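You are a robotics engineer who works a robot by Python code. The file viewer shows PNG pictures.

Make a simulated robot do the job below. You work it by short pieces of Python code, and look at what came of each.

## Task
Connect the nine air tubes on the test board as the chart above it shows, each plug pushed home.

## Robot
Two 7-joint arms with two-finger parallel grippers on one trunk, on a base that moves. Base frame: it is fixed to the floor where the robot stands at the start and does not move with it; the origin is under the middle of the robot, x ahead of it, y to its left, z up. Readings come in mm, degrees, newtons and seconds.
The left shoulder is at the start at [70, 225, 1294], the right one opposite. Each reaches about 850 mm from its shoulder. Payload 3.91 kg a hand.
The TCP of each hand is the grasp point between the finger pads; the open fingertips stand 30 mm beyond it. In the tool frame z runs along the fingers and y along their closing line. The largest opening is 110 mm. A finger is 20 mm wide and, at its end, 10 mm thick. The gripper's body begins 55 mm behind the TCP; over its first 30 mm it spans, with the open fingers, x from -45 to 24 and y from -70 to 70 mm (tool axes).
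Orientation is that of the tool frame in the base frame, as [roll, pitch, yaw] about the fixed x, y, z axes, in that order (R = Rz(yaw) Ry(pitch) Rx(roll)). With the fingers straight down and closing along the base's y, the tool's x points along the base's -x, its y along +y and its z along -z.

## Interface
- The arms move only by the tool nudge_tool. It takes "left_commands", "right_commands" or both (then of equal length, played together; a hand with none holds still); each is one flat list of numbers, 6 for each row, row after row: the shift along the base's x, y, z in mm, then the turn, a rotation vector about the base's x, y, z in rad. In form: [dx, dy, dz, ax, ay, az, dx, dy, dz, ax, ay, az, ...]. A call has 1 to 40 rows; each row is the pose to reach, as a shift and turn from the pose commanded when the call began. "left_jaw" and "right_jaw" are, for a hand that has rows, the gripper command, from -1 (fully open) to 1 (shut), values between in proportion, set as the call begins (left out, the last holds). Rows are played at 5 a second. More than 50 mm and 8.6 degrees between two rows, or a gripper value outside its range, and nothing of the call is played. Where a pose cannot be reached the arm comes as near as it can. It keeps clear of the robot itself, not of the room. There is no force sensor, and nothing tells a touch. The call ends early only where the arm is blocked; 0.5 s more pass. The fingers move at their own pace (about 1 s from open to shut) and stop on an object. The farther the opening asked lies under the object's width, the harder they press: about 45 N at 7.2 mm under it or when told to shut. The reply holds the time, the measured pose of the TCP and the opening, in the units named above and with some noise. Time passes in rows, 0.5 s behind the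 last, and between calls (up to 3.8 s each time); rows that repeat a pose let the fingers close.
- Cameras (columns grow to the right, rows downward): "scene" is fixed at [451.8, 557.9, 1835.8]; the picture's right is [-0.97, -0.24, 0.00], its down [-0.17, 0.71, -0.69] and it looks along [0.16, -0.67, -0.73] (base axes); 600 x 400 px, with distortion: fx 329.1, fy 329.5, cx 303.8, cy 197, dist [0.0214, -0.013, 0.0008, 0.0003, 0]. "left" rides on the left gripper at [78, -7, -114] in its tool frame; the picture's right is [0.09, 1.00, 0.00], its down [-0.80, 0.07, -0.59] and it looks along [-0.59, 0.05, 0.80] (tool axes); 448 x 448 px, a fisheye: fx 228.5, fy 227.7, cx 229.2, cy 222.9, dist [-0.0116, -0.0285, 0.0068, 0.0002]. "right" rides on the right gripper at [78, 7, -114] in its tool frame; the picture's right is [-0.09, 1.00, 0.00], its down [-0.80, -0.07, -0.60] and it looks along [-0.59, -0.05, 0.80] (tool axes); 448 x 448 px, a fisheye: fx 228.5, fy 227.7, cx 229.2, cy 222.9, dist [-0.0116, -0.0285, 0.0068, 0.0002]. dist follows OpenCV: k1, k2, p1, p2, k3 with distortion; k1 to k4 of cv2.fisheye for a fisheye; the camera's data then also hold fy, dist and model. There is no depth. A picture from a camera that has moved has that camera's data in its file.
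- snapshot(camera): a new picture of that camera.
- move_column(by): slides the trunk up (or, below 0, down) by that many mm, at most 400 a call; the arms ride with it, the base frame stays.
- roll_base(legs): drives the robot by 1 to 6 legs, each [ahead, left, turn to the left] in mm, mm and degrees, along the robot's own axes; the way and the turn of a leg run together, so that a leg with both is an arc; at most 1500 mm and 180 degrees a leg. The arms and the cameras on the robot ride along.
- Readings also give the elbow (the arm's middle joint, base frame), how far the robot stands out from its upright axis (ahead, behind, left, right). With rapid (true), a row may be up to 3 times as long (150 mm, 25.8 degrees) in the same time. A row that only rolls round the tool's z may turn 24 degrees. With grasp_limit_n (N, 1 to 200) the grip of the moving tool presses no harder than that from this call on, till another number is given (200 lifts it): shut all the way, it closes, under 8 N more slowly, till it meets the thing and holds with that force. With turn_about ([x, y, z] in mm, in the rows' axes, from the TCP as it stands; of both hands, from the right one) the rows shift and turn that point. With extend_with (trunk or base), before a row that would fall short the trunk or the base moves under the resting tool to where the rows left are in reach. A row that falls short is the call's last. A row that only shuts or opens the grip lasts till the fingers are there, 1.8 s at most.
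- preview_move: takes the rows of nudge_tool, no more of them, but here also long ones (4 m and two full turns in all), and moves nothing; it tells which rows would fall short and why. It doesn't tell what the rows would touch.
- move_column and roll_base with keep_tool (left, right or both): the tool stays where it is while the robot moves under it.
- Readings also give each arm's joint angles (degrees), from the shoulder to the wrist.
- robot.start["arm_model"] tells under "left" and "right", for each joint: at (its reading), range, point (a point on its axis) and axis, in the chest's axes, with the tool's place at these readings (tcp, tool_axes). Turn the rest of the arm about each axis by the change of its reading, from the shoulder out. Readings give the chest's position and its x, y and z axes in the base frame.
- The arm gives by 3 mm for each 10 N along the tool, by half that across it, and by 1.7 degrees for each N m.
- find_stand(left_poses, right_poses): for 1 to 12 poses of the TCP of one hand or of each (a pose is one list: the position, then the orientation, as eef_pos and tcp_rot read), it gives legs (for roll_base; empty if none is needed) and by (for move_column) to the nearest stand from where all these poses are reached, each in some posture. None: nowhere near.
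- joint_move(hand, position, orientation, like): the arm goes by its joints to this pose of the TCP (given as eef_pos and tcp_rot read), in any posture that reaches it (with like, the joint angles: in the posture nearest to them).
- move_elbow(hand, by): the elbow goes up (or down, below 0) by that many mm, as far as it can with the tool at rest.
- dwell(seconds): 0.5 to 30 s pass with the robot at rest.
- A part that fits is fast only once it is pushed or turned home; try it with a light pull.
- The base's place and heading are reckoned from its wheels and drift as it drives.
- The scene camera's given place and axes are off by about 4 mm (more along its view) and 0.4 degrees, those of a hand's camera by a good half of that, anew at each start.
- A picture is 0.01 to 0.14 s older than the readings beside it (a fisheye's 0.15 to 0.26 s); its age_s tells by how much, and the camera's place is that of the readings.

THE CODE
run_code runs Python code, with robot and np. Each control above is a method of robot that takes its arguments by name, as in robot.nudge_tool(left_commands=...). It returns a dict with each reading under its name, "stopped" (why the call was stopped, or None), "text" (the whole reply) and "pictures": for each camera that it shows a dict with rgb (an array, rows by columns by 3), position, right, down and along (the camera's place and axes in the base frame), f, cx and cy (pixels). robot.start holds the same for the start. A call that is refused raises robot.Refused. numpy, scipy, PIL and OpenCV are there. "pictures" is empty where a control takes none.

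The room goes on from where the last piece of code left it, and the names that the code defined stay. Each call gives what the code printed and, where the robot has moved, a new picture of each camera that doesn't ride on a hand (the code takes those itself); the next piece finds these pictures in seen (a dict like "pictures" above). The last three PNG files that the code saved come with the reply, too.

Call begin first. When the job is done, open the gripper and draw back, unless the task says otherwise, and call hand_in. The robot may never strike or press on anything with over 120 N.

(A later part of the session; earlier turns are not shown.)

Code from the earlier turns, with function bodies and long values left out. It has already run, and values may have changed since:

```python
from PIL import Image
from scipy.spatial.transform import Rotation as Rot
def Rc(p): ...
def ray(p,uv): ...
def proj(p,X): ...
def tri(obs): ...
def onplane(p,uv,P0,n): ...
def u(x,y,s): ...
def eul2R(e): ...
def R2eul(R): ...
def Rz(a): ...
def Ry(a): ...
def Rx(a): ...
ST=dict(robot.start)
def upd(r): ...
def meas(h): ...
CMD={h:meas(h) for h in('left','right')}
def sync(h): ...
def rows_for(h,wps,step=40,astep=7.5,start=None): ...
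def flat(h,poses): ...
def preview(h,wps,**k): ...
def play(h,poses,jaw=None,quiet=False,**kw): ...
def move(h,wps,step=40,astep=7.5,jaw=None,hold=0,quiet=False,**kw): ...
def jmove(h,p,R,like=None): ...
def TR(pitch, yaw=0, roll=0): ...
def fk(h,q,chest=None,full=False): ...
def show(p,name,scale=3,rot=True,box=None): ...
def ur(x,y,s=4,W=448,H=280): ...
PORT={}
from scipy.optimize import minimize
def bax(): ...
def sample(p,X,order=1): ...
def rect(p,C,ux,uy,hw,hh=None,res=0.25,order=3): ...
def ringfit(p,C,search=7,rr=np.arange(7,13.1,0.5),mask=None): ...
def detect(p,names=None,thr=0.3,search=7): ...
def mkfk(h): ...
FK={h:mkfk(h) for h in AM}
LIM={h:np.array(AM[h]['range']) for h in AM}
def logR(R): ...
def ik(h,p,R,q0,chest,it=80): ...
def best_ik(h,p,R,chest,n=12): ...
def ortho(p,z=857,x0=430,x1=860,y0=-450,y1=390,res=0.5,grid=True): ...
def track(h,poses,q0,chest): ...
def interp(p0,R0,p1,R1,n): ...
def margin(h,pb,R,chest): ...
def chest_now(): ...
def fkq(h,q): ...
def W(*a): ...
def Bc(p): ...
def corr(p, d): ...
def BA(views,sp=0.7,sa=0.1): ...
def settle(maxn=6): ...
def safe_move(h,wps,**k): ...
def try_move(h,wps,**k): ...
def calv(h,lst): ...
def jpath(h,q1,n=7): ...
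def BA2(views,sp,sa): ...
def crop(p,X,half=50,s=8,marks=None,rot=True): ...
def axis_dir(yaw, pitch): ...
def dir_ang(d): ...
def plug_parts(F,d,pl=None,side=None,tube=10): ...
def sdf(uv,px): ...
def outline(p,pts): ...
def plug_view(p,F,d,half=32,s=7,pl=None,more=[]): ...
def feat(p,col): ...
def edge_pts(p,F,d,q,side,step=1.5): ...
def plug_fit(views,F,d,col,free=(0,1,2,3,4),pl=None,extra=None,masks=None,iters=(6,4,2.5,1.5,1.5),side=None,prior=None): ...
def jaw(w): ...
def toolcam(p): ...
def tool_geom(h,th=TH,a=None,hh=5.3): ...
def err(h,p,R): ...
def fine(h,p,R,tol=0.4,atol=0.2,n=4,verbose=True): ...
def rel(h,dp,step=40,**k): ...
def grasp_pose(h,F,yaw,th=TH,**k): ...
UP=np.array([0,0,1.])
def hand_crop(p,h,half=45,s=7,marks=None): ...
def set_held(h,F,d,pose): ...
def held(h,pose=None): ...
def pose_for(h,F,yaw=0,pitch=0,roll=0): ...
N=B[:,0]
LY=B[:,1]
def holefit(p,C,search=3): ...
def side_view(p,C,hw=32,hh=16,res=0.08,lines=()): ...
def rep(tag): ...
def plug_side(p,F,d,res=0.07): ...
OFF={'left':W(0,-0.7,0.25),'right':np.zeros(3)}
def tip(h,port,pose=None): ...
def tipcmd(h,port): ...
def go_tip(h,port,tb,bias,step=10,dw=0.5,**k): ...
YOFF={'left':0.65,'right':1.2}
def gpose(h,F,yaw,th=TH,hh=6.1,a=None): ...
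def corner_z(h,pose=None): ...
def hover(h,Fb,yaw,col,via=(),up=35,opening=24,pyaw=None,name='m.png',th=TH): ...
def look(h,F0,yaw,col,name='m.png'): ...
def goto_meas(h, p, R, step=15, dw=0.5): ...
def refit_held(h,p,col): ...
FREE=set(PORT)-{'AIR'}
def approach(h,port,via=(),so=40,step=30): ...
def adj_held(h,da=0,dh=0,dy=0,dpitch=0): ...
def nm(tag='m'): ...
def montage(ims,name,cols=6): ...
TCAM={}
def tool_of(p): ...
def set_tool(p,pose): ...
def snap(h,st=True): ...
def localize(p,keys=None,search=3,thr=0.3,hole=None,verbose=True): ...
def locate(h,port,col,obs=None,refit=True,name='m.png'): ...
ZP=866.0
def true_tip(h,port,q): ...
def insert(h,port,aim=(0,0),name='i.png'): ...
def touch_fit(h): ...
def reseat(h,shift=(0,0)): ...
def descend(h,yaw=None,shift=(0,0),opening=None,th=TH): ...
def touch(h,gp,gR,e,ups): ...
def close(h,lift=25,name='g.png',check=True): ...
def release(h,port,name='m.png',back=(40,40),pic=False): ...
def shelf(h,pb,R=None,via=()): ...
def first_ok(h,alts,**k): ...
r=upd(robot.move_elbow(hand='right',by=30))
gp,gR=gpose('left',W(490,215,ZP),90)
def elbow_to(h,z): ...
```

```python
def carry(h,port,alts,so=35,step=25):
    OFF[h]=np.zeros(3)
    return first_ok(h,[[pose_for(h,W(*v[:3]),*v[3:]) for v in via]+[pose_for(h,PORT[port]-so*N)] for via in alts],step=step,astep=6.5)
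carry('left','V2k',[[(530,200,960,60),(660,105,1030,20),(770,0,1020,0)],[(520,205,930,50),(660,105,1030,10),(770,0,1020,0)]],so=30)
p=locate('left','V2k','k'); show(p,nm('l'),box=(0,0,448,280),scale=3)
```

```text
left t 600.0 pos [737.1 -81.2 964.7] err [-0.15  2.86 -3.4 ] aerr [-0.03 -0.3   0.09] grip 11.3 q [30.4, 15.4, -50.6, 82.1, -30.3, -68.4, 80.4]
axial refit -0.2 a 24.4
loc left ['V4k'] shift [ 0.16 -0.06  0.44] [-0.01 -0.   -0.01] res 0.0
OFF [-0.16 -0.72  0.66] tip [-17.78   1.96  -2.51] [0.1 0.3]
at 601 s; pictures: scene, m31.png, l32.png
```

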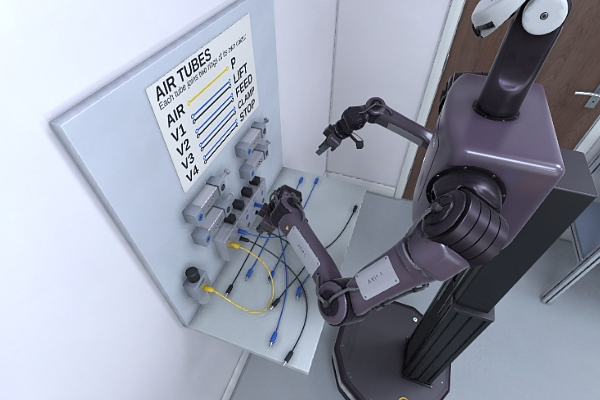

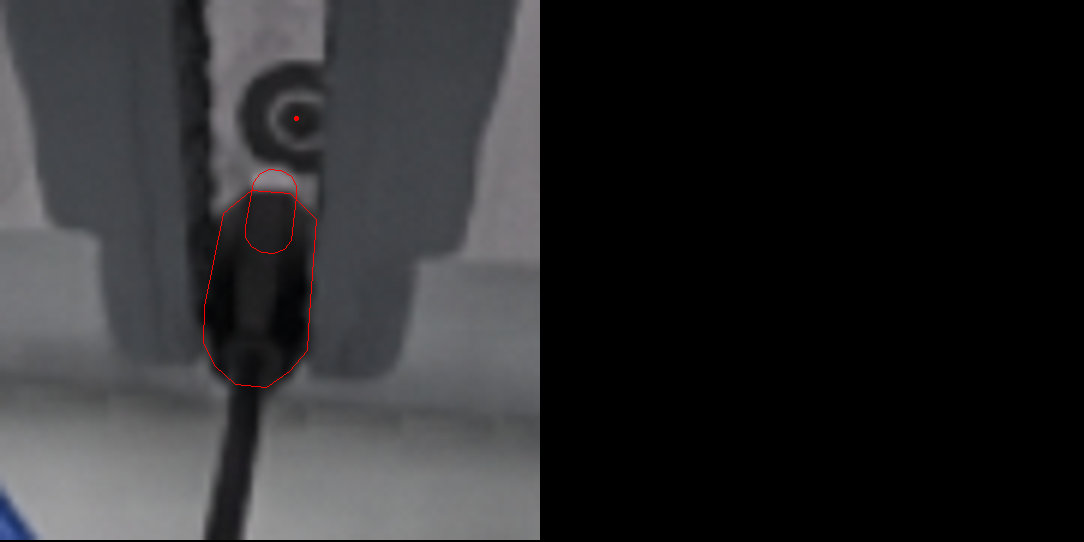

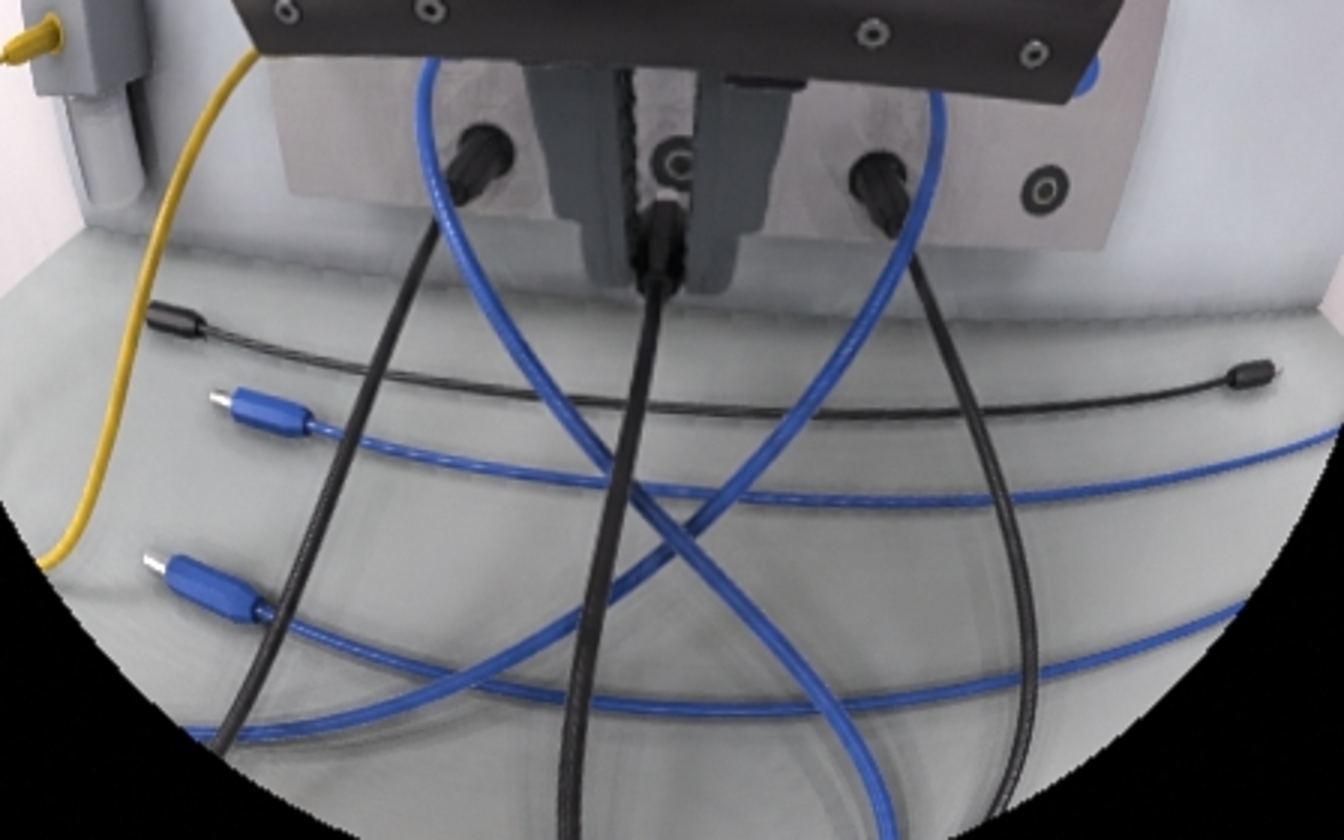

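```python
def holefit(p,C,search=3):
    h=p['h']; tp,tR=p['tcp']; rr=np.arange(1.5,12.1,0.5); th=np.radians(np.arange(0,360,6))
    base=rr[:,None,None]*(np.cos(th)[None,:,None]*LY+np.sin(th)[None,:,None]*UP); c=TCAM[h][0]
    body,stem,tb=plug_parts(*held(h,p['tcp']),side=tR[:,1]); ub,us=proj(p,body),proj(p,stem)
    def vis(X,mg):
        Xt=(X.reshape(-1,3)-tp)@tR; ok=np.ones(len(Xt),bool)
        for xf in (10,-10):
            y=c[1]+(Xt[:,1]-c[1])*(xf-c[0])/(Xt[:,0]-c[0]); ok&=np.abs(y-YOFF[h])<5.5-mg*.6
        uv=proj(p,X.reshape(-1,3)); ok&=(sdf(ub,uv)>mg)&(sdf(us,uv)>mg)
        return ok.reshape(X.shape[:-1])
    def cost(d,M=None):
        X=C+d[0]*LY+d[1]*UP+base; M=vis(X,1.3) if M is None else M; s=sample(p,X); w=M[...,None]*1.
        n=w.sum(1,keepdims=True); m=(s*w).sum(1,keepdims=True)/np.maximum(n,1); k=n[:,0,0]>=8
        if k.sum()<10: return 9
        return (np.abs(s-m)*w)[k].sum()/(3*w[k].sum())/(np.abs(m[k]-m[k].mean(0)).mean()+1e-3)
    g=np.arange(-search,search+.1,1.); best=min((cost((x,y)),x,y) for x in g for y in g)
    M=vis(C+best[1]*LY+best[2]*UP+base,1.5)
    o=minimize(lambda d:cost(d,M),best[1:],method='Nelder-Mead',options=dict(xatol=.02,fatol=1e-4,initial_simplex=np.array(best[1:])+np.array([[0,0],[.5,0],[0,.5]])))
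    X=C+o.x[0]*LY+o.x[1]*UP
    return proj(p,X),o.fun,X
uv,f,X=holefit(p,PORT['V2k']); print(f,Bc(X-PORT['V2k']))
if insert('left','V2k'):
    move('left',[CMD['left']],jaw=jaw(22),hold=3,quiet=True)
    rel('left',-6*N+20*UP,step=10,quiet=True); rel('left',-20*N+60*UP,step=25,quiet=True); FREE.discard('V2k')
    shelf('left',(640,60,1090))
```

```text
0.14846320676416613 [-0.   -0.56 -0.68]
 fix ['V4k', 'V2k'] [-17.69  -0.62   0.25] [-1.12  2.06 -2.92]
 fix ['V4k', 'V2k'] [-14.09   0.18   0.29] [-1.2   2.24 -2.63]
 fix ['V4k', 'V2k'] [-10.67  -0.27   1.46] [-0.83  1.88 -1.31]
enter 0 [(-4.7, -0.2, 1.3), (-1.8, 0.1, 1.3), (0.5, 0.5, 1.7), (2.2, -0.1, -0.2), (4.9, -0.1, -0.8)]
push [ 8.3  8.  12.7 12.7 12.8] at [12.82 -0.11  0.47] grip 11.3
pull [12.67 -0.06  0.61]
camera at home [13.37 -0.13 -0.87] ['V4b', 'V4k']
GOOD
at 627 s; pictures: scene, i33.png, o34.png
```

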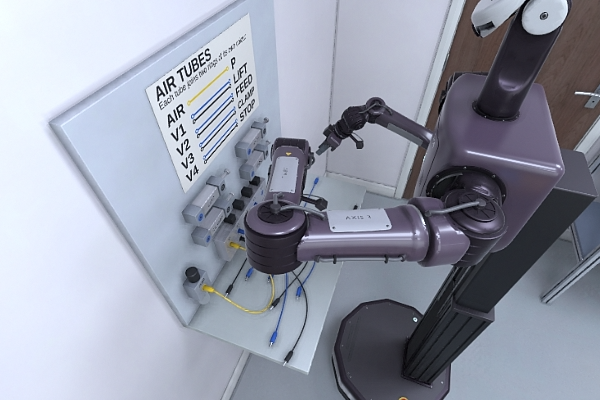

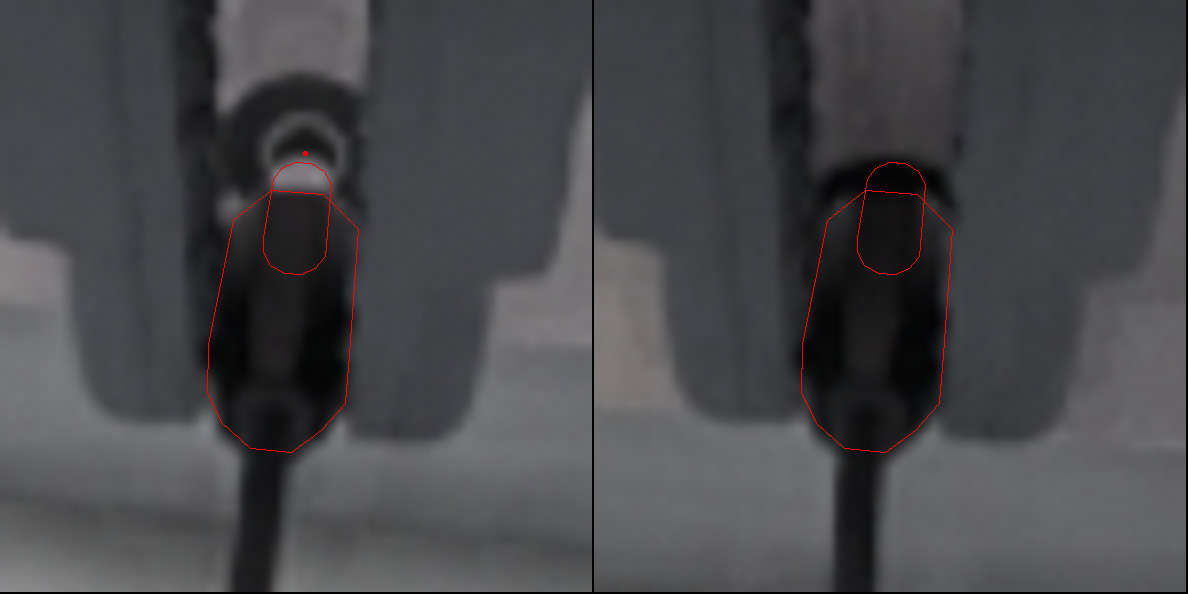

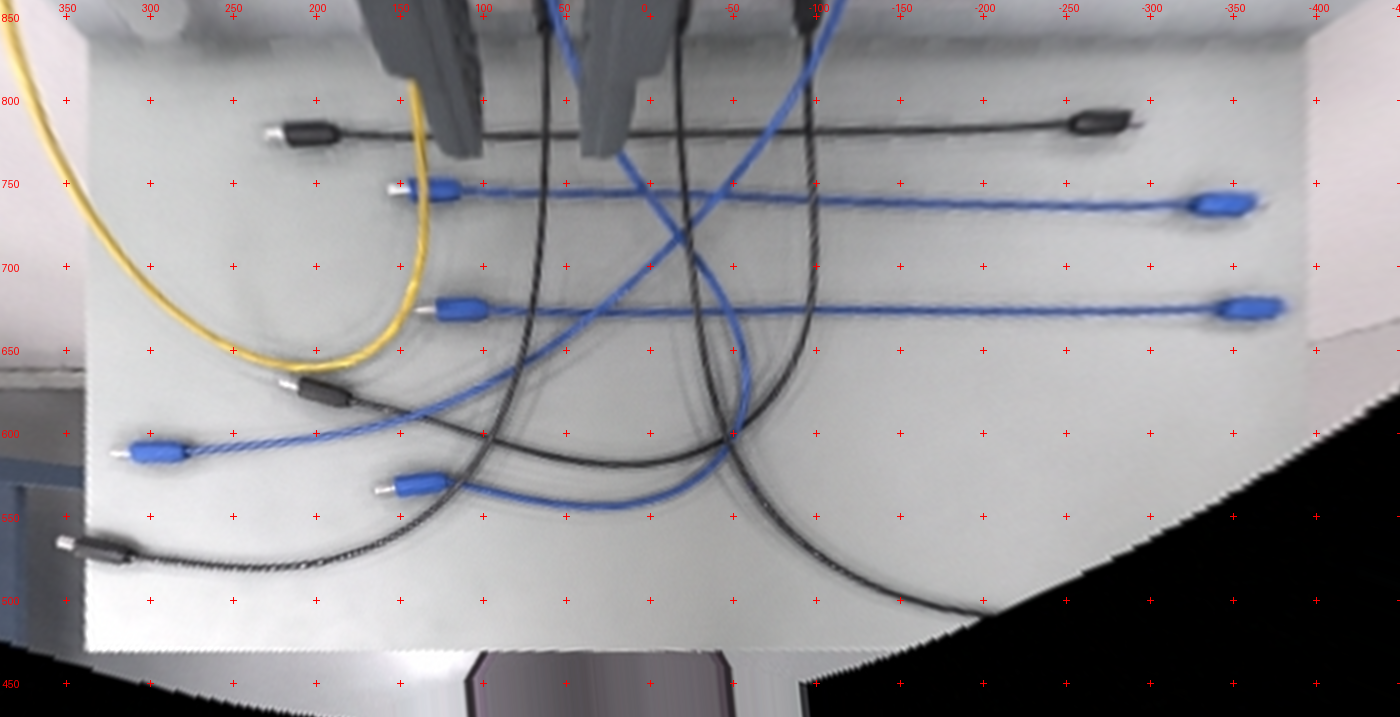

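```python
safe_move('left',[(W(620,330,1080),TR(30,10))],quiet=True)
p=hover('right',(674,-374),-90,'b',via=[(W(660,-370,990),TR(28,-45))])
if descend('right'):
    close('right')
def pv(h,via): return [pose_for(h,W(*v[:3]),*v[3:]) for v in via]
print(preview('right',pv('right',[(674,-540,910,-90),(660,-540,1100,-70,15),(640,-420,1280,-40,35),(620,-300,1350,0,35)])))
```

```text
right t 631.9 pos [ 629.4 -420.3  926.8] err [-0.93  1.94  1.16] aerr [-0.22 -0.15 -0.02] grip 24.3 q [13.0, 23.9, -26.5, 82.2, 9.6, -94.3, 101.1]
plug [ 674.86 -374.14  866.    -89.84    0.  ] 0.12
corner z [862.98 860.08 859.78 859.79] xy err [-0.57  0.98]
plug [ 674.56 -371.35  866.38  -90.52    0.  ] in tool: a 20.8 y -0.8 fit 0.18
grip 11.5 11.5
axial refit 0.0 a 20.8
right hand would fall short: row 16, 17, 18, 19, 20, 21, 22 (row 16: joint 4 at its end (1 is at the shoulder); short by 9.0 mm and 1.0 degrees; the last pose is in reach with the trunk moved by -150.0 mm; with extend_with the robot looks for a place from which the rows are in reach)
at 645 s; pictures: scene, m35.png, g36.png
```

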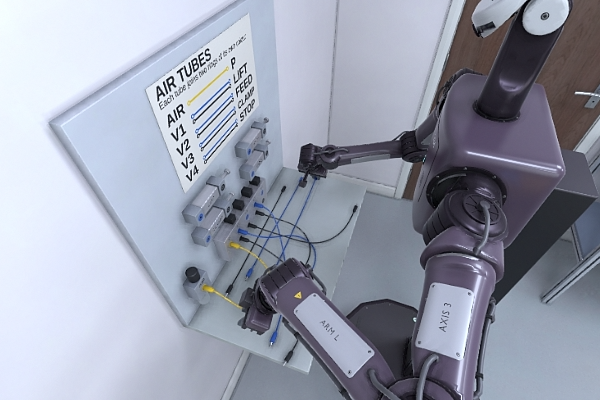

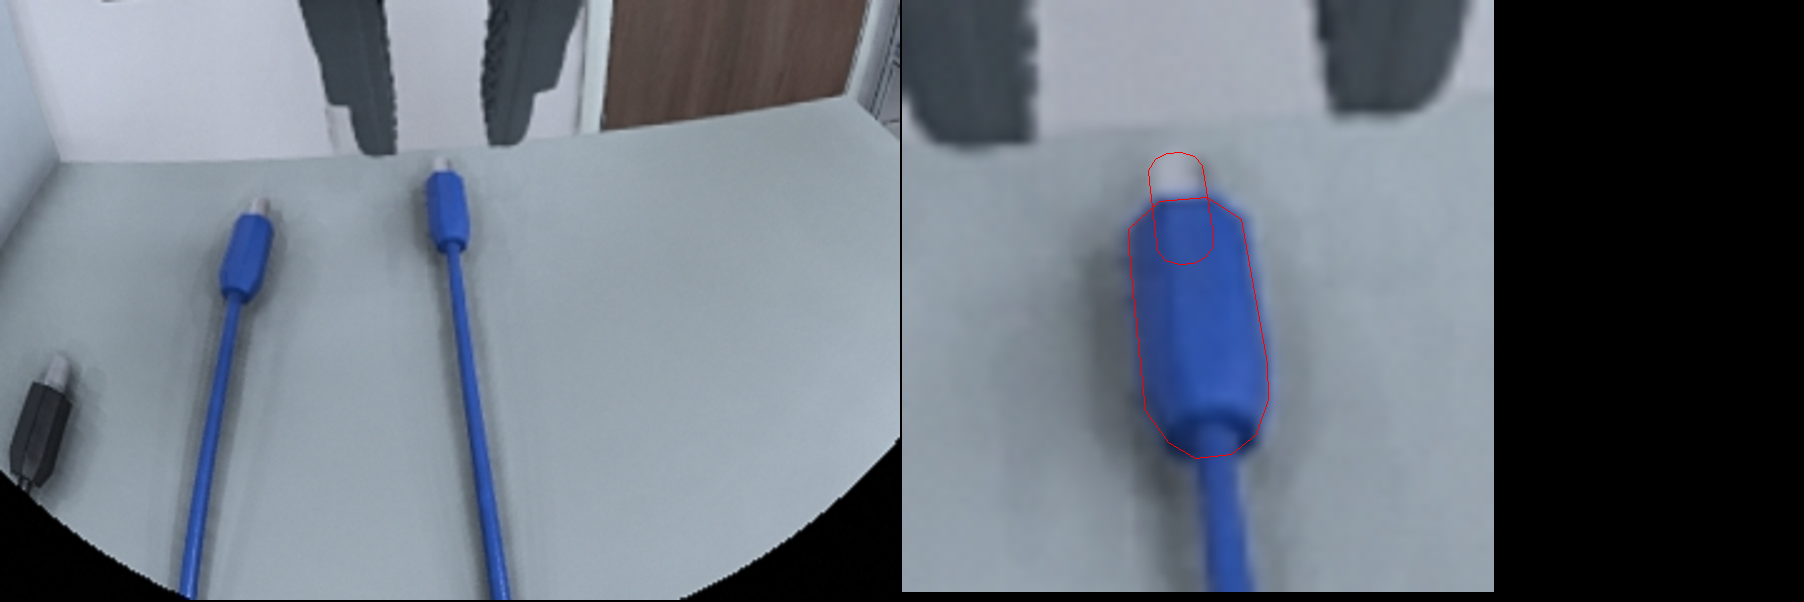

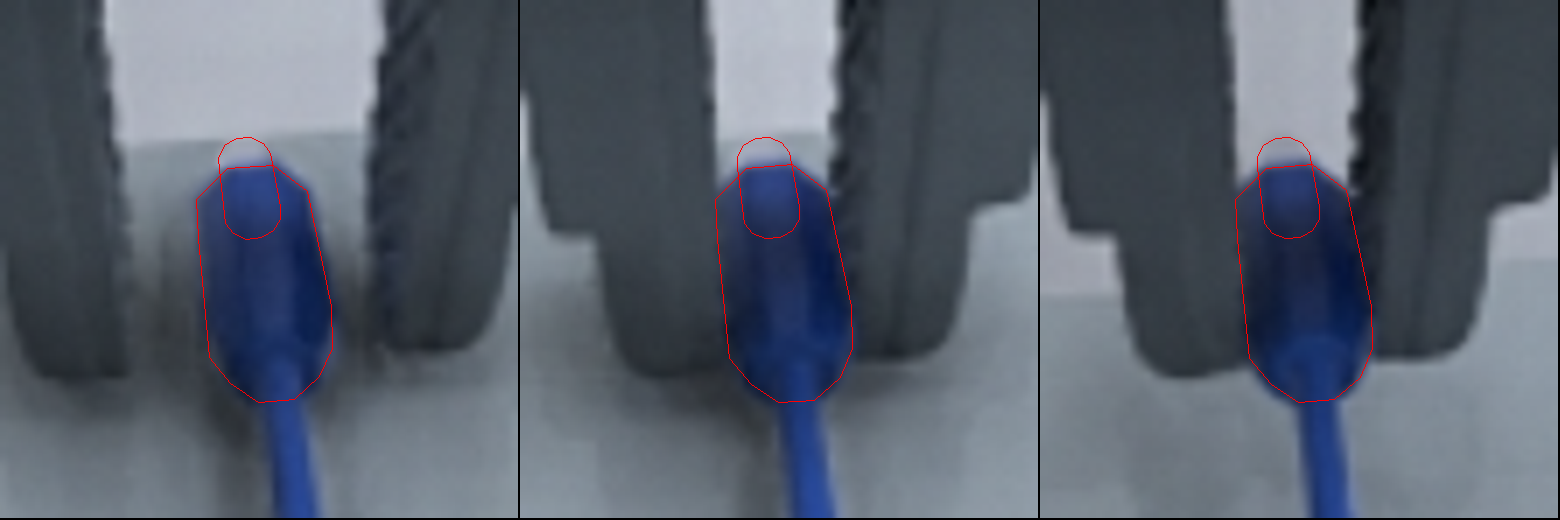

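```python
alts=[[(674,-540,910,-90),(690,-540,1100,-65,10),(700,-440,1250,-25,15),(680,-320,1310,0,15)],
      [(674,-540,910,-90),(690,-540,1100,-55,10),(720,-440,1250,-10,20),(700,-320,1320,10,20)]]
first_ok('right',[pv('right',a_) for a_ in alts],step=30)
upd(robot.dwell(seconds=2)); ps=snap('scene',False); pl=snap('left',False); pr=snap('right',False)
Image.fromarray(ps['rgb']).crop((160,80,420,380)).resize((780,900),Image.BICUBIC).save(nm('s')); show(pr,nm('r'),box=(0,0,448,280),scale=3)
```

```text
0 right hand would fall short: row 16, 17, 18, 19, 20 (row 16: the arm would meet the robot's body; short by 25.0 mm and 6.0 degrees; another posture of the arm reaches the
right t 652.2 pos [ 633.1 -443.6 1304.7] err [  6.23 -44.57 -29.14] aerr [-0.07  0.12 -7.99] grip 11.5 q [23.4, -4.1, 20.8, 131.2, 21.4, -108.6, -42.6]
at 654 s; pictures: scene, s37.png, r38.png
```

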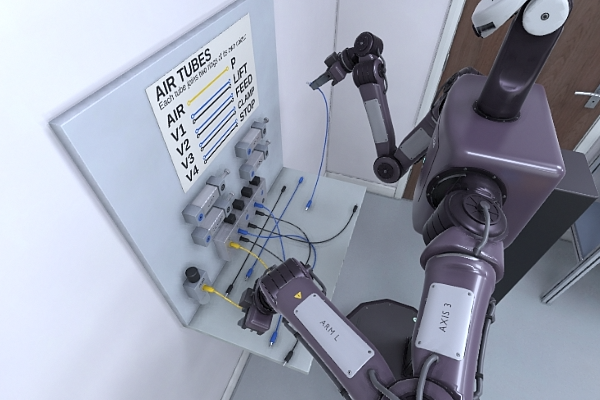

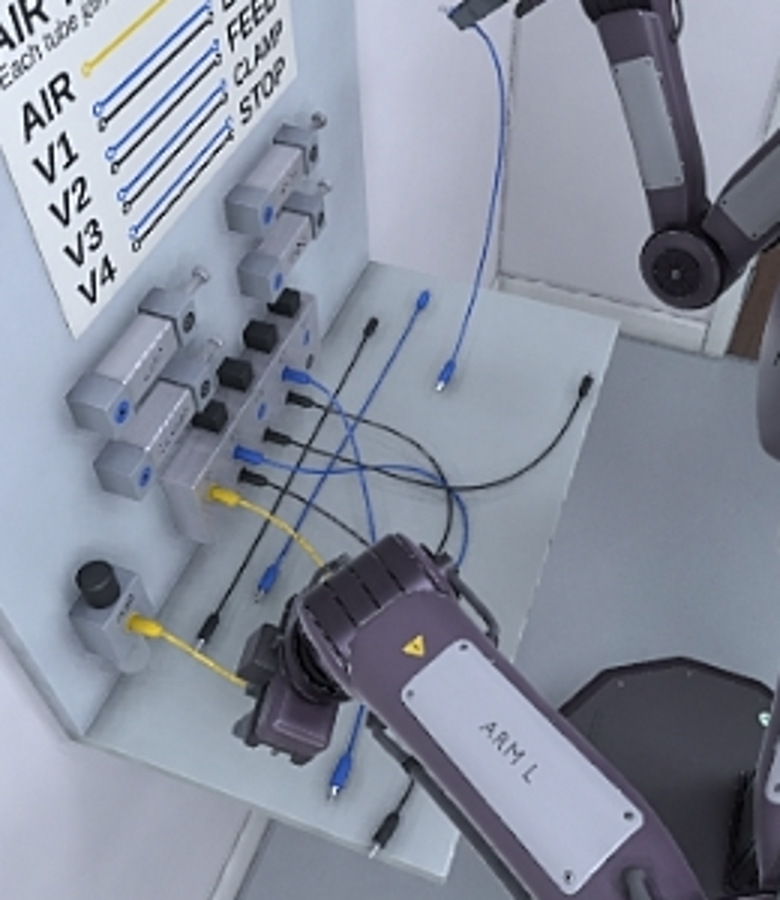

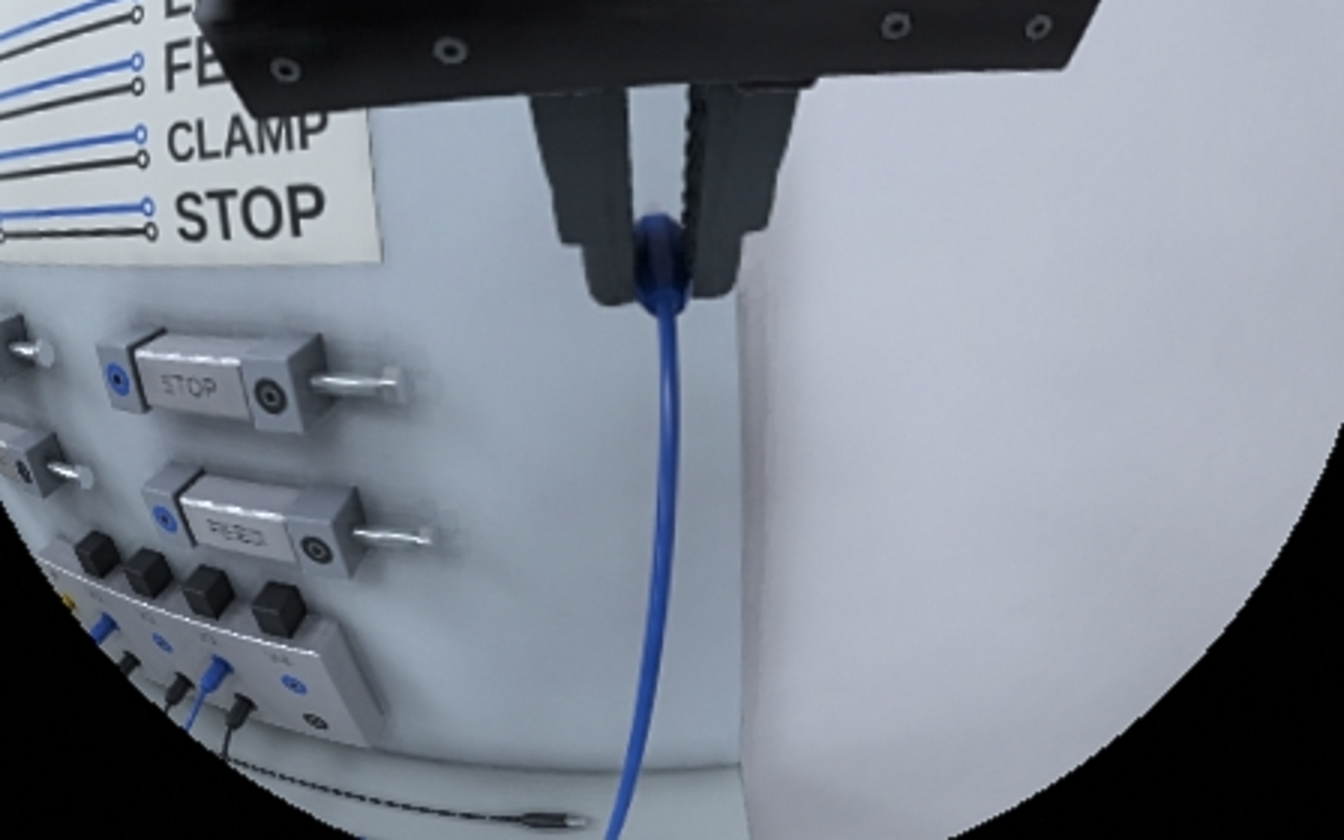

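```python
print(ST['text'][-700:])
print(Bc(held('right')[0]),dir_ang(held('right')[1]),Bc(ST['right_elbow']))
sync('right')
def play(h,poses,jaw=None,quiet=False,**kw):
    r=None
    while poses:
        ch,poses=poses[:40],poses[40:]
        a={h+'_commands':flat(h,ch)}
        if jaw is not None: a[h+'_jaw']=float(jaw)
        a.update(kw)
        r=upd(robot.nudge_tool(**a))
        CMD[h]=ch[-1]
        p,R=meas(h); e=p-CMD[h][0]; ea=np.degrees(Rot.from_matrix(R@CMD[h][1].T).as_rotvec())
        if r['stopped'] or 'out of reach' in r['text'] or np.linalg.norm(e)>20:
            print('STOPPED',r['stopped'],e); print(r['text']); settle(); sync(h); raise RuntimeError('stopped')
    if not quiet: print(h,'t',ST['t'],'pos',Bc(p),'err',Bc(e),'grip',ST[h+'_grip_width'],'q',ST[h+'_joint angles'])
    return r
elbow_to('right',ST['right_elbow'][2]+120); print(Bc(meas('right')[0]-CMD['right'][0]))
print(Bc(onplane(ps,[160+440/3,80+388/3],[0,0,862],[0,0,1])))
```

```text
t: 654.2
left_eef_pos: [653.6, 259.9, 1081.8]
left_tcp_rot: [-179.8, 30.2, -176.5]
left_grip_width: 22.3
left_joint angles: [99.5, 88.1, -120.4, 125.3, -47.7, -31.7, 126.1]
left_elbow: [337.3, 467.2, 1400.1]
right_eef_pos: [632.8, -444.0, 1306.5]
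right_tcp_rot: [-179.9, 47.9, 175.6]
right_grip_width: 11.5
right_joint angles: [23.5, -4.0, 20.8, 131.2, 21.4, -108.7, -42.6]
right_elbow: [356.6, -274.5, 1139.9]
trunk travel left (down, up): [-904.0, 36.0]
robot x, y, heading: [180.0, -38.4, -6.9]
stands out: [529.0, 265.0, 594.0, 404.0]
chest position: [182.9, -41.0, 1407.1]
chest axes: [[0.9929, -0.1192, -0.003], [0.1192, 0.9929, -0.0009], [0.0031, 0.0006, 1.0]]
[ 711.42 -368.54 1292.59] (np.float64(2.037170774684948), np.float64(19.88436571927205)) [ 385.33 -232.45 1139.9 ]
elbow None [23.5, -4.0, 20.8, 131.2, 21.4, -108.7, -42.6] [ 385.33 -232.45 1139.9 ]
[0. 0. 0.]
[ 669.25 -199.65  862.  ]
at 655 s; pictures: scene
```

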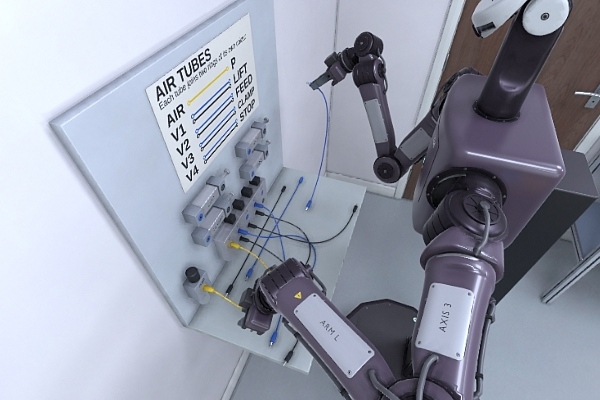

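```python
def selfmotion(h,sign,n=60,dq=3.):
    q=np.array(ST[h+'_joint angles']); x0,T0,_,_=FK[h](q); out=[]; prev=None; lo,hi=LIM[h].T
    for i in range(n):
        x,T,pts,axs=FK[h](q); J=np.r_[np.cross(axs,x-pts).T,200*axs.T]; v=np.linalg.svd(J)[2][-1]
        if prev is None:
            e2=FK[h](q+v)[2][3]-pts[3]; v=v*np.sign(e2[1]*(1 if h=='left' else -1)+0.3*e2[2])*sign
        elif v@prev<0: v=-v
        prev=v; q=q+dq*v
        for k in range(3):
            x,T,pts,axs=FK[h](q); J=np.r_[np.cross(axs,x-pts).T,200*axs.T]; q=q+np.degrees(np.linalg.pinv(J)@np.r_[x0-x,200*logR(T0@T.T)])
        m=np.minimum(q-lo,hi-q).min()
        if m<-0.5: break
        out.append((q.copy(),m,Bc(fkq(h,q)[2])))
    return out
sm=selfmotion('right',1)
for q,m,el in sm[::6]: print(q.round(),round(m),el.round())
```

```text
[  23.   -3.   20.  131.   24. -109.  -44.] 6 [ 387. -238. 1139.]
[  22.    5.   15.  130.   38. -110.  -49.] 5 [ 380. -276. 1137.]
[  21.   13.    9.  130.   52. -112.  -54.] 3 [ 374. -316. 1142.]
[  21.   22.    4.  128.   66. -115.  -59.] 0 [ 370. -357. 1155.]
at 655 s; pictures: none, as the robot has not moved
```

```python
first_ok('right',[pv('right',[(735,-380,1335,0,45)]),pv('right',[(745,-390,1320,-5,45)])],step=20)
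sm=selfmotion('right',1)
for q,m,el in sm[::8]: print(q.round(),round(m),el.round())
elbow_to('right',ST['right_elbow'][2]+120); print(Bc(meas('right')[0]-CMD['right'][0]))
```

```text
0 right hand would fall short: row 4 (row 4: the arm would meet the robot's body; short by 3.0 mm and 2.0 degrees; another posture of the arm reaches the last pose; with ex
1 right hand would fall short: row 3, 4 (row 3: the arm would meet the robot's body; short by 8.0 mm and 6.0 degrees; another posture of the arm reaches the last pose; with
Traceback (most recent call last):
  File "code79", line 2, in <module>
    first_ok('right',[pv('right',[(735,-380,1335,0,45)]),pv('right',[(745,-390,1320,-5,45)])],step=20)
    ~~~~~~~~^^^^^^^^^^^^^^^^^^^^^^^^^^^^^^^^^^^^^^^^^^^^^^^^^^^^^^^^^^^^^^^^^^^^^^^^^^^^^^^^^^^^^^^^^^
  File "code68", line 7, in first_ok
    raise RuntimeError('none')
RuntimeError: none
at 655 s; pictures: scene
```

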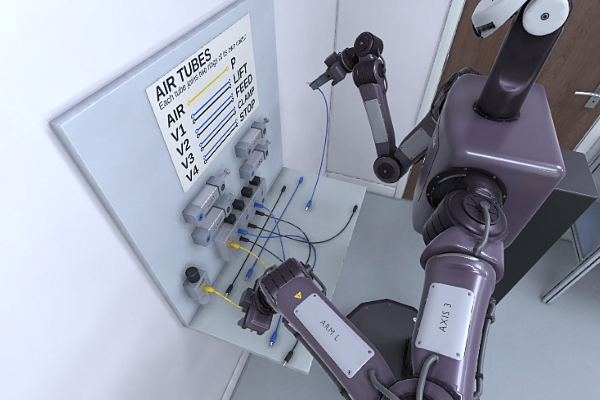

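```python
def swing(h,q):
    p,R=meas(h); jmove(h,p,R,like=q); settle(); print(Bc(ST[h+'_elbow']),ST['chest position'])
swing('right',sm[13][0])
first_ok('right',[pv('right',[(720,-360,1345,0,45)]),pv('right',[(745,-390,1320,-5,45)])],step=20)
sm=selfmotion('right',1)
for q,m,el in sm[::8]: print(q.round(),round(m),el.round())
```

```text
Traceback (most recent call last):
  File "code80", line 4, in <module>
    swing('right',sm[13][0])
    ~~~~~^^^^^^^^^^^^^^^^^^^
  File "code80", line 3, in swing
    p,R=meas(h); jmove(h,p,R,like=q); settle(); print(Bc(ST[h+'_elbow']),ST['chest position'])
                 ~~~~~^^^^^^^^^^^^^^
  File "code3", line 51, in jmove
    r=upd(robot.joint_move(**a)); CMD[h]=(np.array(p,float),R)
          ~~~~~~~~~~~~~~~~^^^^^
Refused: it found no way there; nothing moved
at 655 s; pictures: scene
```

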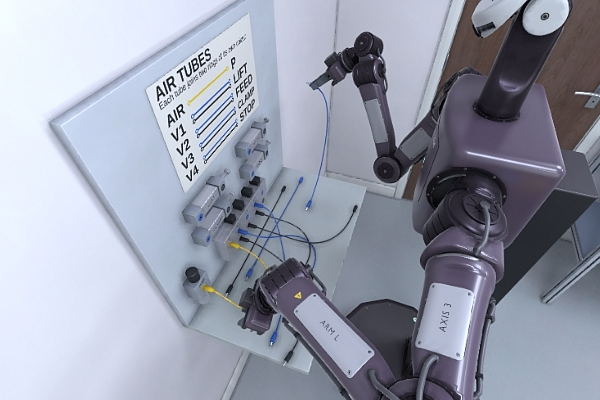

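```python
r=upd(robot.move_elbow(hand='right',by=-15)); print(ST['right_joint angles'],Bc(ST['right_elbow']))
for v in [(770,-400,1340,0,45),(760,-440,1340,-15,40),(730,-450,1330,0,35,-25),(730,-450,1330,0,35,25),(740,-380,1340,-20,35),(740,-380,1340,20,35),(730,-370,1350,0,30,-25),(730,-370,1350,0,30,25)]:
    print(v,preview('right',pv('right',[v]))[:130])
```

```text
[22.7, -1.3, 18.8, 131.1, 26.7, -109.0, -44.8] [ 382.15 -246.1  1139.7 ]
(770, -400, 1340, 0, 45) right hand would fall short: row 3, 4 (row 3: the arm would meet the robot's body; short by 9.0 mm and 3.0 degrees; another postur
(760, -440, 1340, -15, 40) every row is in reach
(730, -450, 1330, 0, 35, -25) every row is in reach
(730, -450, 1330, 0, 35, 25) right hand would fall short: row 3, 4 (row 3: joint 6 at its end (1 is at the shoulder); short by 10.0 mm and 3.0 degrees; another
(740, -380, 1340, -20, 35) right hand would fall short: row 1, 2, 3, 4 (row 1: the arm would meet the robot's body; short by 9.0 mm and 5.0 degrees; another 
(740, -380, 1340, 20, 35) every row is in reach
(730, -370, 1350, 0, 30, -25) right hand would fall short: row 1, 2, 3, 4 (row 1: the arm would meet the robot's body; short by 9.0 mm and 5.0 degrees; another 
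(730, -370, 1350, 0, 30, 25) right hand would fall short: row 3, 4 (row 3: the arm would meet the robot's body; short by 8.0 mm and 4.0 degrees; another postur
at 656 s; pictures: scene
```

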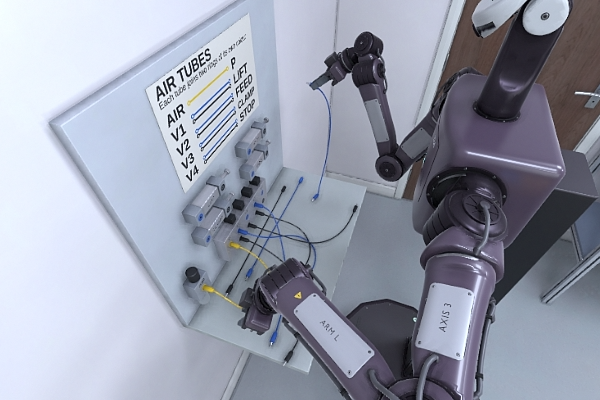

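```python
safe_move('right',pv('right',[(740,-380,1340,20,35)]),step=20)
print(Bc(ST['right_elbow']))
sm=selfmotion('right',1)
for q,m,el in sm[::8]: print(q.round(),round(m),el.round())
```

```text
right t 657.5 pos [ 705.18 -391.84 1343.2 ] err [-1.9   0.14 -1.75] grip 11.5 q [45.7, -15.2, 41.6, 121.7, 30.2, -115.6, -82.3]
[ 473.76 -183.45 1215.8 ]
at 658 s; pictures: scene
```

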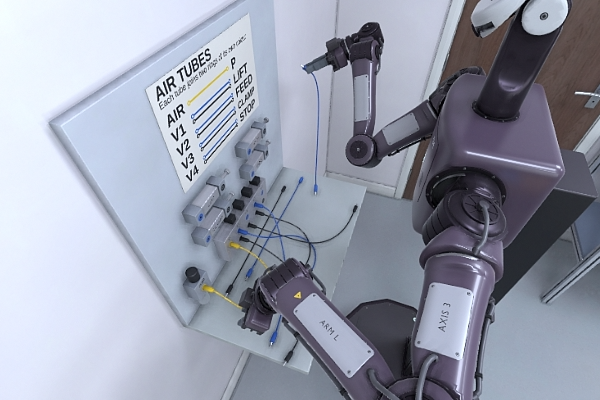

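```python
p_,R_=pose_for('right',W(690,-310,1365),15,40)
for s in ([30,50,-30,130,-20,-70,60],[50,60,-60,130,-30,-50,90],[30,25,-10,135,20,-100,0]):
    qq,e,m,el=ik('right',p_,R_,s,chest_now(),14); print(qq.round(),round(e,1),round(m),Bc(el)); jpath('right',qq,6)
```

```text
[ 12.  47.  34. 137. -84. -23.  97.] 0.0 0 [ 306.48 -472.51 1218.91]
  tcp [ 702. -392. 1345.] z [ 0.84  0.3  -0.45] elbow [ 473. -181. 1214.]
  tcp [ 678. -506. 1377.] z [ 0.85 -0.25 -0.47] elbow [ 452. -245. 1184.]
  tcp [ 662. -542. 1461.] z [ 0.83 -0.54 -0.16] elbow [ 421. -309. 1167.]
  tcp [ 673. -486. 1518.] z [ 0.9  -0.41  0.14] elbow [ 382. -370. 1168.]
  tcp [ 687. -386. 1483.] z [ 1.   -0.03  0.07] elbow [ 342. -425. 1185.]
  tcp [ 656. -319. 1367.] z [ 0.9   0.24 -0.37] elbow [ 306. -473. 1219.]
[ 57. 113. -47. 141. -24.  -9. 112.] 0.0 3 [ 171.51 -526.55 1476.68]
  tcp [ 702. -392. 1345.] z [ 0.84  0.3  -0.45] elbow [ 473. -181. 1214.]
  tcp [ 676. -482. 1531.] z [ 0.92 -0.34 -0.18] elbow [ 482. -309. 1225.]
  tcp [ 638. -417. 1689.] z [ 0.81 -0.44  0.39] elbow [ 449. -425. 1269.]
  tcp [ 652. -283. 1697.] z [ 0.8  -0.03  0.6 ] elbow [ 378. -508. 1335.]
  tcp [ 691. -236. 1553.] z [0.93 0.29 0.23] elbow [ 280. -545. 1409.]
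  tcp [ 656. -319. 1367.] z [ 0.9   0.24 -0.37] elbow [ 172. -527. 1477.]
[  31.  -23.   25.  140.   32. -110.  -70.] 0.0 0 [ 414.32 -139.52 1177.84]
  tcp [ 702. -392. 1345.] z [ 0.84  0.3  -0.45] elbow [ 473. -181. 1214.]
  tcp [ 695. -378. 1348.] z [ 0.85  0.28 -0.45] elbow [ 462. -173. 1205.]
  tcp [ 687. -363. 1352.] z [ 0.86  0.26 -0.44] elbow [ 451. -164. 1197.]
  tcp [ 677. -348. 1357.] z [ 0.87  0.25 -0.42] elbow [ 439. -156. 1190.]
  tcp [ 667. -333. 1361.] z [ 0.88  0.24 -0.4 ] elbow [ 427. -148. 1183.]
  tcp [ 656. -319. 1367.] z [ 0.9   0.24 -0.37] elbow [ 414. -140. 1178.]
at 658 s; pictures: none, as the robot has not moved
```

```python
p_,R_=pose_for('right',W(730,-320,1360),20,35)
qq,e,m,el=ik('right',p_,R_,[70,90,-70,125,-30,-20,110],chest_now(),14); print(qq.round(),e,m,Bc(el)); jpath('right',qq,8)
jmove('right',p_,R_,like=qq); upd(robot.dwell(seconds=4)); print(Bc(ST['right_elbow']),ST['chest position'],ST['right_grip_width'])
```

```text
[ 78.  98. -61. 128. -40.  -3. 104.] 8.343215674795403e-14 15.984543853812198 [ 229.7  -544.62 1422.81]
  tcp [ 702. -392. 1345.] z [ 0.84  0.3  -0.45] elbow [ 473. -181. 1214.]
  tcp [ 706. -450. 1493.] z [ 0.95 -0.15 -0.29] elbow [ 494. -261. 1230.]
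  tcp [ 683. -432. 1641.] z [ 0.92 -0.38  0.12] elbow [ 496. -339. 1260.]
  tcp [ 665. -347. 1730.] z [ 0.83 -0.27  0.48] elbow [ 478. -410. 1298.]
  tcp [ 678. -251. 1727.] z [0.81 0.04 0.58] elbow [ 439. -470. 1338.]
  tcp [ 715. -208. 1638.] z [0.88 0.3  0.37] elbow [ 382. -515. 1376.]
  tcp [ 736. -245. 1503.] z [ 0.93  0.36 -0.04] elbow [ 310. -540. 1405.]
  tcp [ 697. -332. 1365.] z [ 0.84  0.3  -0.45] elbow [ 230. -545. 1423.]
Traceback (most recent call last):
  File "code84", line 4, in <module>
    jmove('right',p_,R_,like=qq); upd(robot.dwell(seconds=4)); print(Bc(ST['right_elbow']),ST['chest position'],ST['right_grip_width'])
    ~~~~~^^^^^^^^^^^^^^^^^^^^^^^
  File "code3", line 51, in jmove
    r=upd(robot.joint_move(**a)); CMD[h]=(np.array(p,float),R)
          ~~~~~~~~~~~~~~~~^^^^^
Refused: it found no way there; nothing moved
at 661 s; pictures: scene
```

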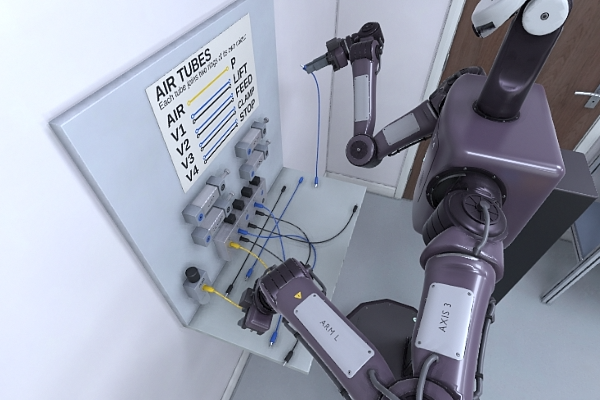

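```python
q0=np.array(ST['right_joint angles'])
for qq in ([40,10,10,122,20,-90,-30],[38,35,-15,122,0,-75,20],[45,60,-40,122,-20,-50,70]):
    p,R,el=fkq('right',qq); print(Bc(p).round(),Bc(R[:,2]),Bc(R[:,1]),Bc(el).round())
p_,R_=pose_for('right',W(745,-400,1400),0,55)
for s in ([40,10,10,122,20,-90,-30],[38,35,-15,122,0,-75,20],[30,30,10,122,-30,-75,40]):
    qq,e,m,el=ik('right',p_,R_,s,chest_now(),10); print(qq.round(),round(e,1),round(m),Bc(el).round()); jpath('right',qq,4)
```

```text
[ 747. -397. 1474.] [ 0.92 -0.24 -0.29] [ 0.2   0.96 -0.19] [ 456. -302. 1195.]
[ 786. -295. 1469.] [ 0.97 -0.24 -0.09] [ 0.21  0.93 -0.29] [ 419. -414. 1224.]
[ 795. -226. 1353.] [ 0.98  0.09 -0.18] [-0.13  0.97 -0.22] [ 375. -500. 1305.]
[  53.  -23.   38.  127.   79.  -92. -122.] 0.0 0 [ 487. -141. 1252.]
  tcp [ 702. -392. 1345.] z [ 0.84  0.3  -0.45] elbow [ 473. -181. 1214.]
  tcp [ 712. -397. 1372.] z [ 0.93  0.22 -0.28] elbow [ 479. -167. 1226.]
  tcp [ 713. -402. 1388.] z [ 0.98  0.11 -0.17] elbow [ 483. -154. 1239.]
  tcp [ 710. -400. 1393.] z [ 0.99  0.   -0.12] elbow [ 487. -141. 1252.]
[ 42. -18.  58. 127. -84. -65.  29.] 17.9 0 [ 456. -170. 1200.]
  tcp [ 702. -392. 1345.] z [ 0.84  0.3  -0.45] elbow [ 473. -181. 1214.]
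  tcp [ 707. -452. 1350.] z [ 0.87 -0.06 -0.49] elbow [ 467. -177. 1209.]
  tcp [ 717. -455. 1382.] z [ 0.93 -0.22 -0.29] elbow [ 462. -174. 1205.]
  tcp [ 719. -390. 1387.] z [ 0.99 -0.05 -0.1 ] elbow [ 456. -170. 1200.]
[ 28.   8.  45. 127. -83. -50.  56.] 0.0 1 [ 403. -300. 1154.]
  tcp [ 702. -392. 1345.] z [ 0.84  0.3  -0.45] elbow [ 473. -181. 1214.]
  tcp [ 699. -490. 1367.] z [ 0.85 -0.23 -0.47] elbow [ 455. -221. 1187.]
  tcp [ 710. -488. 1420.] z [ 0.92 -0.35 -0.16] elbow [ 431. -261. 1167.]
  tcp [ 710. -400. 1393.] z [ 0.99  0.   -0.12] elbow [ 403. -300. 1154.]
at 661 s; pictures: none, as the robot has not moved
```

```python
chain=[np.array(x,float) for x in ([34,10,10,130,15,-100,-30],[25,38,-15,132,0,-85,20],[42,70,-42,133,-22,-42,72],[78,98,-61,128,-40,-3,104])]
qp=q0
for qq in chain:
    for s in (.33,.66,1):
        p,R,el=fkq('right',qp+(qq-qp)*s); print(Bc(p).round(),Bc(R[:,2]),Bc(el).round())
    qp=qq; print()
```

```text
[ 701. -407. 1382.] [ 0.86  0.1  -0.5 ] [ 464. -221. 1196.]
[ 703. -401. 1415.] [ 0.87 -0.08 -0.48] [ 451. -261. 1183.]
[ 708. -371. 1436.] [ 0.89 -0.2  -0.42] [ 433. -302. 1174.]

[ 719. -347. 1438.] [ 0.89 -0.28 -0.36] [ 414. -346. 1176.]
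[ 729. -317. 1420.] [ 0.9  -0.3  -0.31] [ 393. -387. 1184.]
[ 734. -284. 1378.] [ 0.91 -0.28 -0.29] [ 370. -427. 1199.]

[ 746. -236. 1396.] [ 0.99 -0.1  -0.13] [ 371. -466. 1241.]
[ 744. -199. 1375.] [ 0.99  0.1  -0.11] [ 361. -498. 1287.]
[ 730. -191. 1324.] [ 0.93  0.27 -0.25] [ 338. -523. 1333.]

[ 732. -224. 1339.] [ 0.9   0.31 -0.29] [ 315. -538. 1378.]
[ 723. -274. 1354.] [ 0.88  0.31 -0.37] [ 277. -545. 1409.]
[ 698. -334. 1370.] [ 0.85  0.3  -0.44] [ 228. -545. 1423.]
at 661 s; pictures: none, as the robot has not moved
```

```python
chain[2]=np.array([42,76,-40,135,-25,-42,75.])
for qq in chain:
    p,R,el=fkq('right',qq); jmove('right',p,R,like=qq)
upd(robot.dwell(seconds=5)); print(Bc(held('right')[0]),dir_ang(held('right')[1]),ST['chest position'],ST['right_grip_width'])
ps=snap('scene',False); Image.fromarray(ps['rgb']).crop((160,40,420,340)).resize((780,900),Image.BICUBIC).save(nm('s'))
```

```text
Traceback (most recent call last):
  File "code87", line 4, in <module>
    p,R,el=fkq('right',qq); jmove('right',p,R,like=qq)
                            ~~~~~^^^^^^^^^^^^^^^^^^^^^
  File "code3", line 51, in jmove
    r=upd(robot.joint_move(**a)); CMD[h]=(np.array(p,float),R)
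          ~~~~~~~~~~~~~~~~^^^^^
Refused: it found no way there; nothing moved
at 661 s; pictures: scene
```

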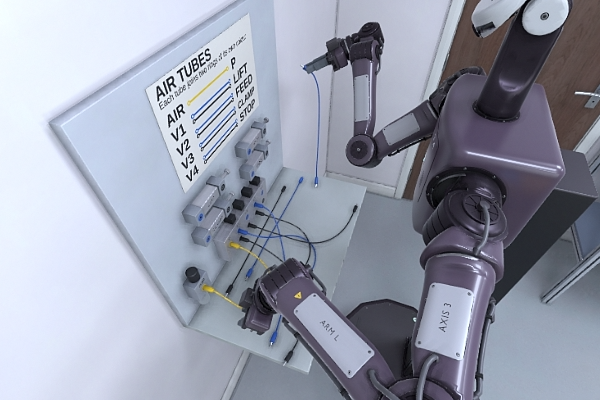

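```python
first_ok('right',[pv('right',[(750,-420,1370,0,58)]),pv('right',[(750,-420,1360,5,52)]),pv('right',[(760,-400,1350,10,45)])],step=20)
settle(); print(Bc(ST['right_elbow']))
sm=selfmotion('right',1)
for q,m,el in sm[::8]: print(q.round(),round(m),el.round())
```

```text
0 right hand would fall short: row 3, 4, 5 (row 3: the arm would meet the robot's body; short by 6.0 mm and 6.0 degrees; another posture of the arm reaches the last pose; w
1 right hand would fall short: row 1, 3 (row 1: the arm would meet the robot's body; short by 4.0 mm and 2.0 degrees; another posture of the arm reaches the last pose; with
2 right hand would fall short: row 1 (row 1: the arm would meet the robot's body; short by 5.0 mm and 3.0 degrees; another posture of the arm reaches the last pose; with ex
Traceback (most recent call last):
  File "code88", line 2, in <module>
    first_ok('right',[pv('right',[(750,-420,1370,0,58)]),pv('right',[(750,-420,1360,5,52)]),pv('right',[(760,-400,1350,10,45)])],step=20)
    ~~~~~~~~^^^^^^^^^^^^^^^^^^^^^^^^^^^^^^^^^^^^^^^^^^^^^^^^^^^^^^^^^^^^^^^^^^^^^^^^^^^^^^^^^^^^^^^^^^^^^^^^^^^^^^^^^^^^^^^^^^^^^^^^^^^^^
  File "code68", line 7, in first_ok
    raise RuntimeError('none')
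RuntimeError: none
at 661 s; pictures: scene
```

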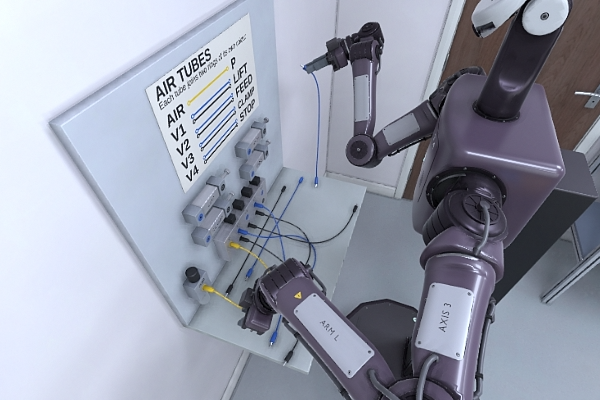

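```python
def jrows(h,q1,n=6):
    q0=np.array(ST[h+'_joint angles']); p0,R0_,_=fkq(h,q0); cp,cR=CMD[h]; out=[]
    for s in np.linspace(0,1,n+1)[1:]:
        p,R,el=fkq(h,q0+(q1-q0)*s); out.append((cp+p-p0,R@R0_.T@cR))
    return out
q1=np.array(ST['right_joint angles']); q1[5]=-85; q1[3]+=6
w=jrows('right',q1); print(Bc(w[-1][0]),Bc(w[-1][1][:,2]))
safe_move('right',w); settle(); print(Bc(ST['right_elbow']))
```

```text
[ 690.4  -497.   1396.56] [ 0.93 -0.27 -0.25]
right t 663.1 pos [ 685.94 -495.17 1393.7 ] err [-4.46  1.83 -2.86] grip 11.5 q [46.0, -16.3, 42.0, 128.2, 30.4, -84.7, -83.5]
[ 468.94 -179.17 1217.1 ]
at 664 s; pictures: scene
```

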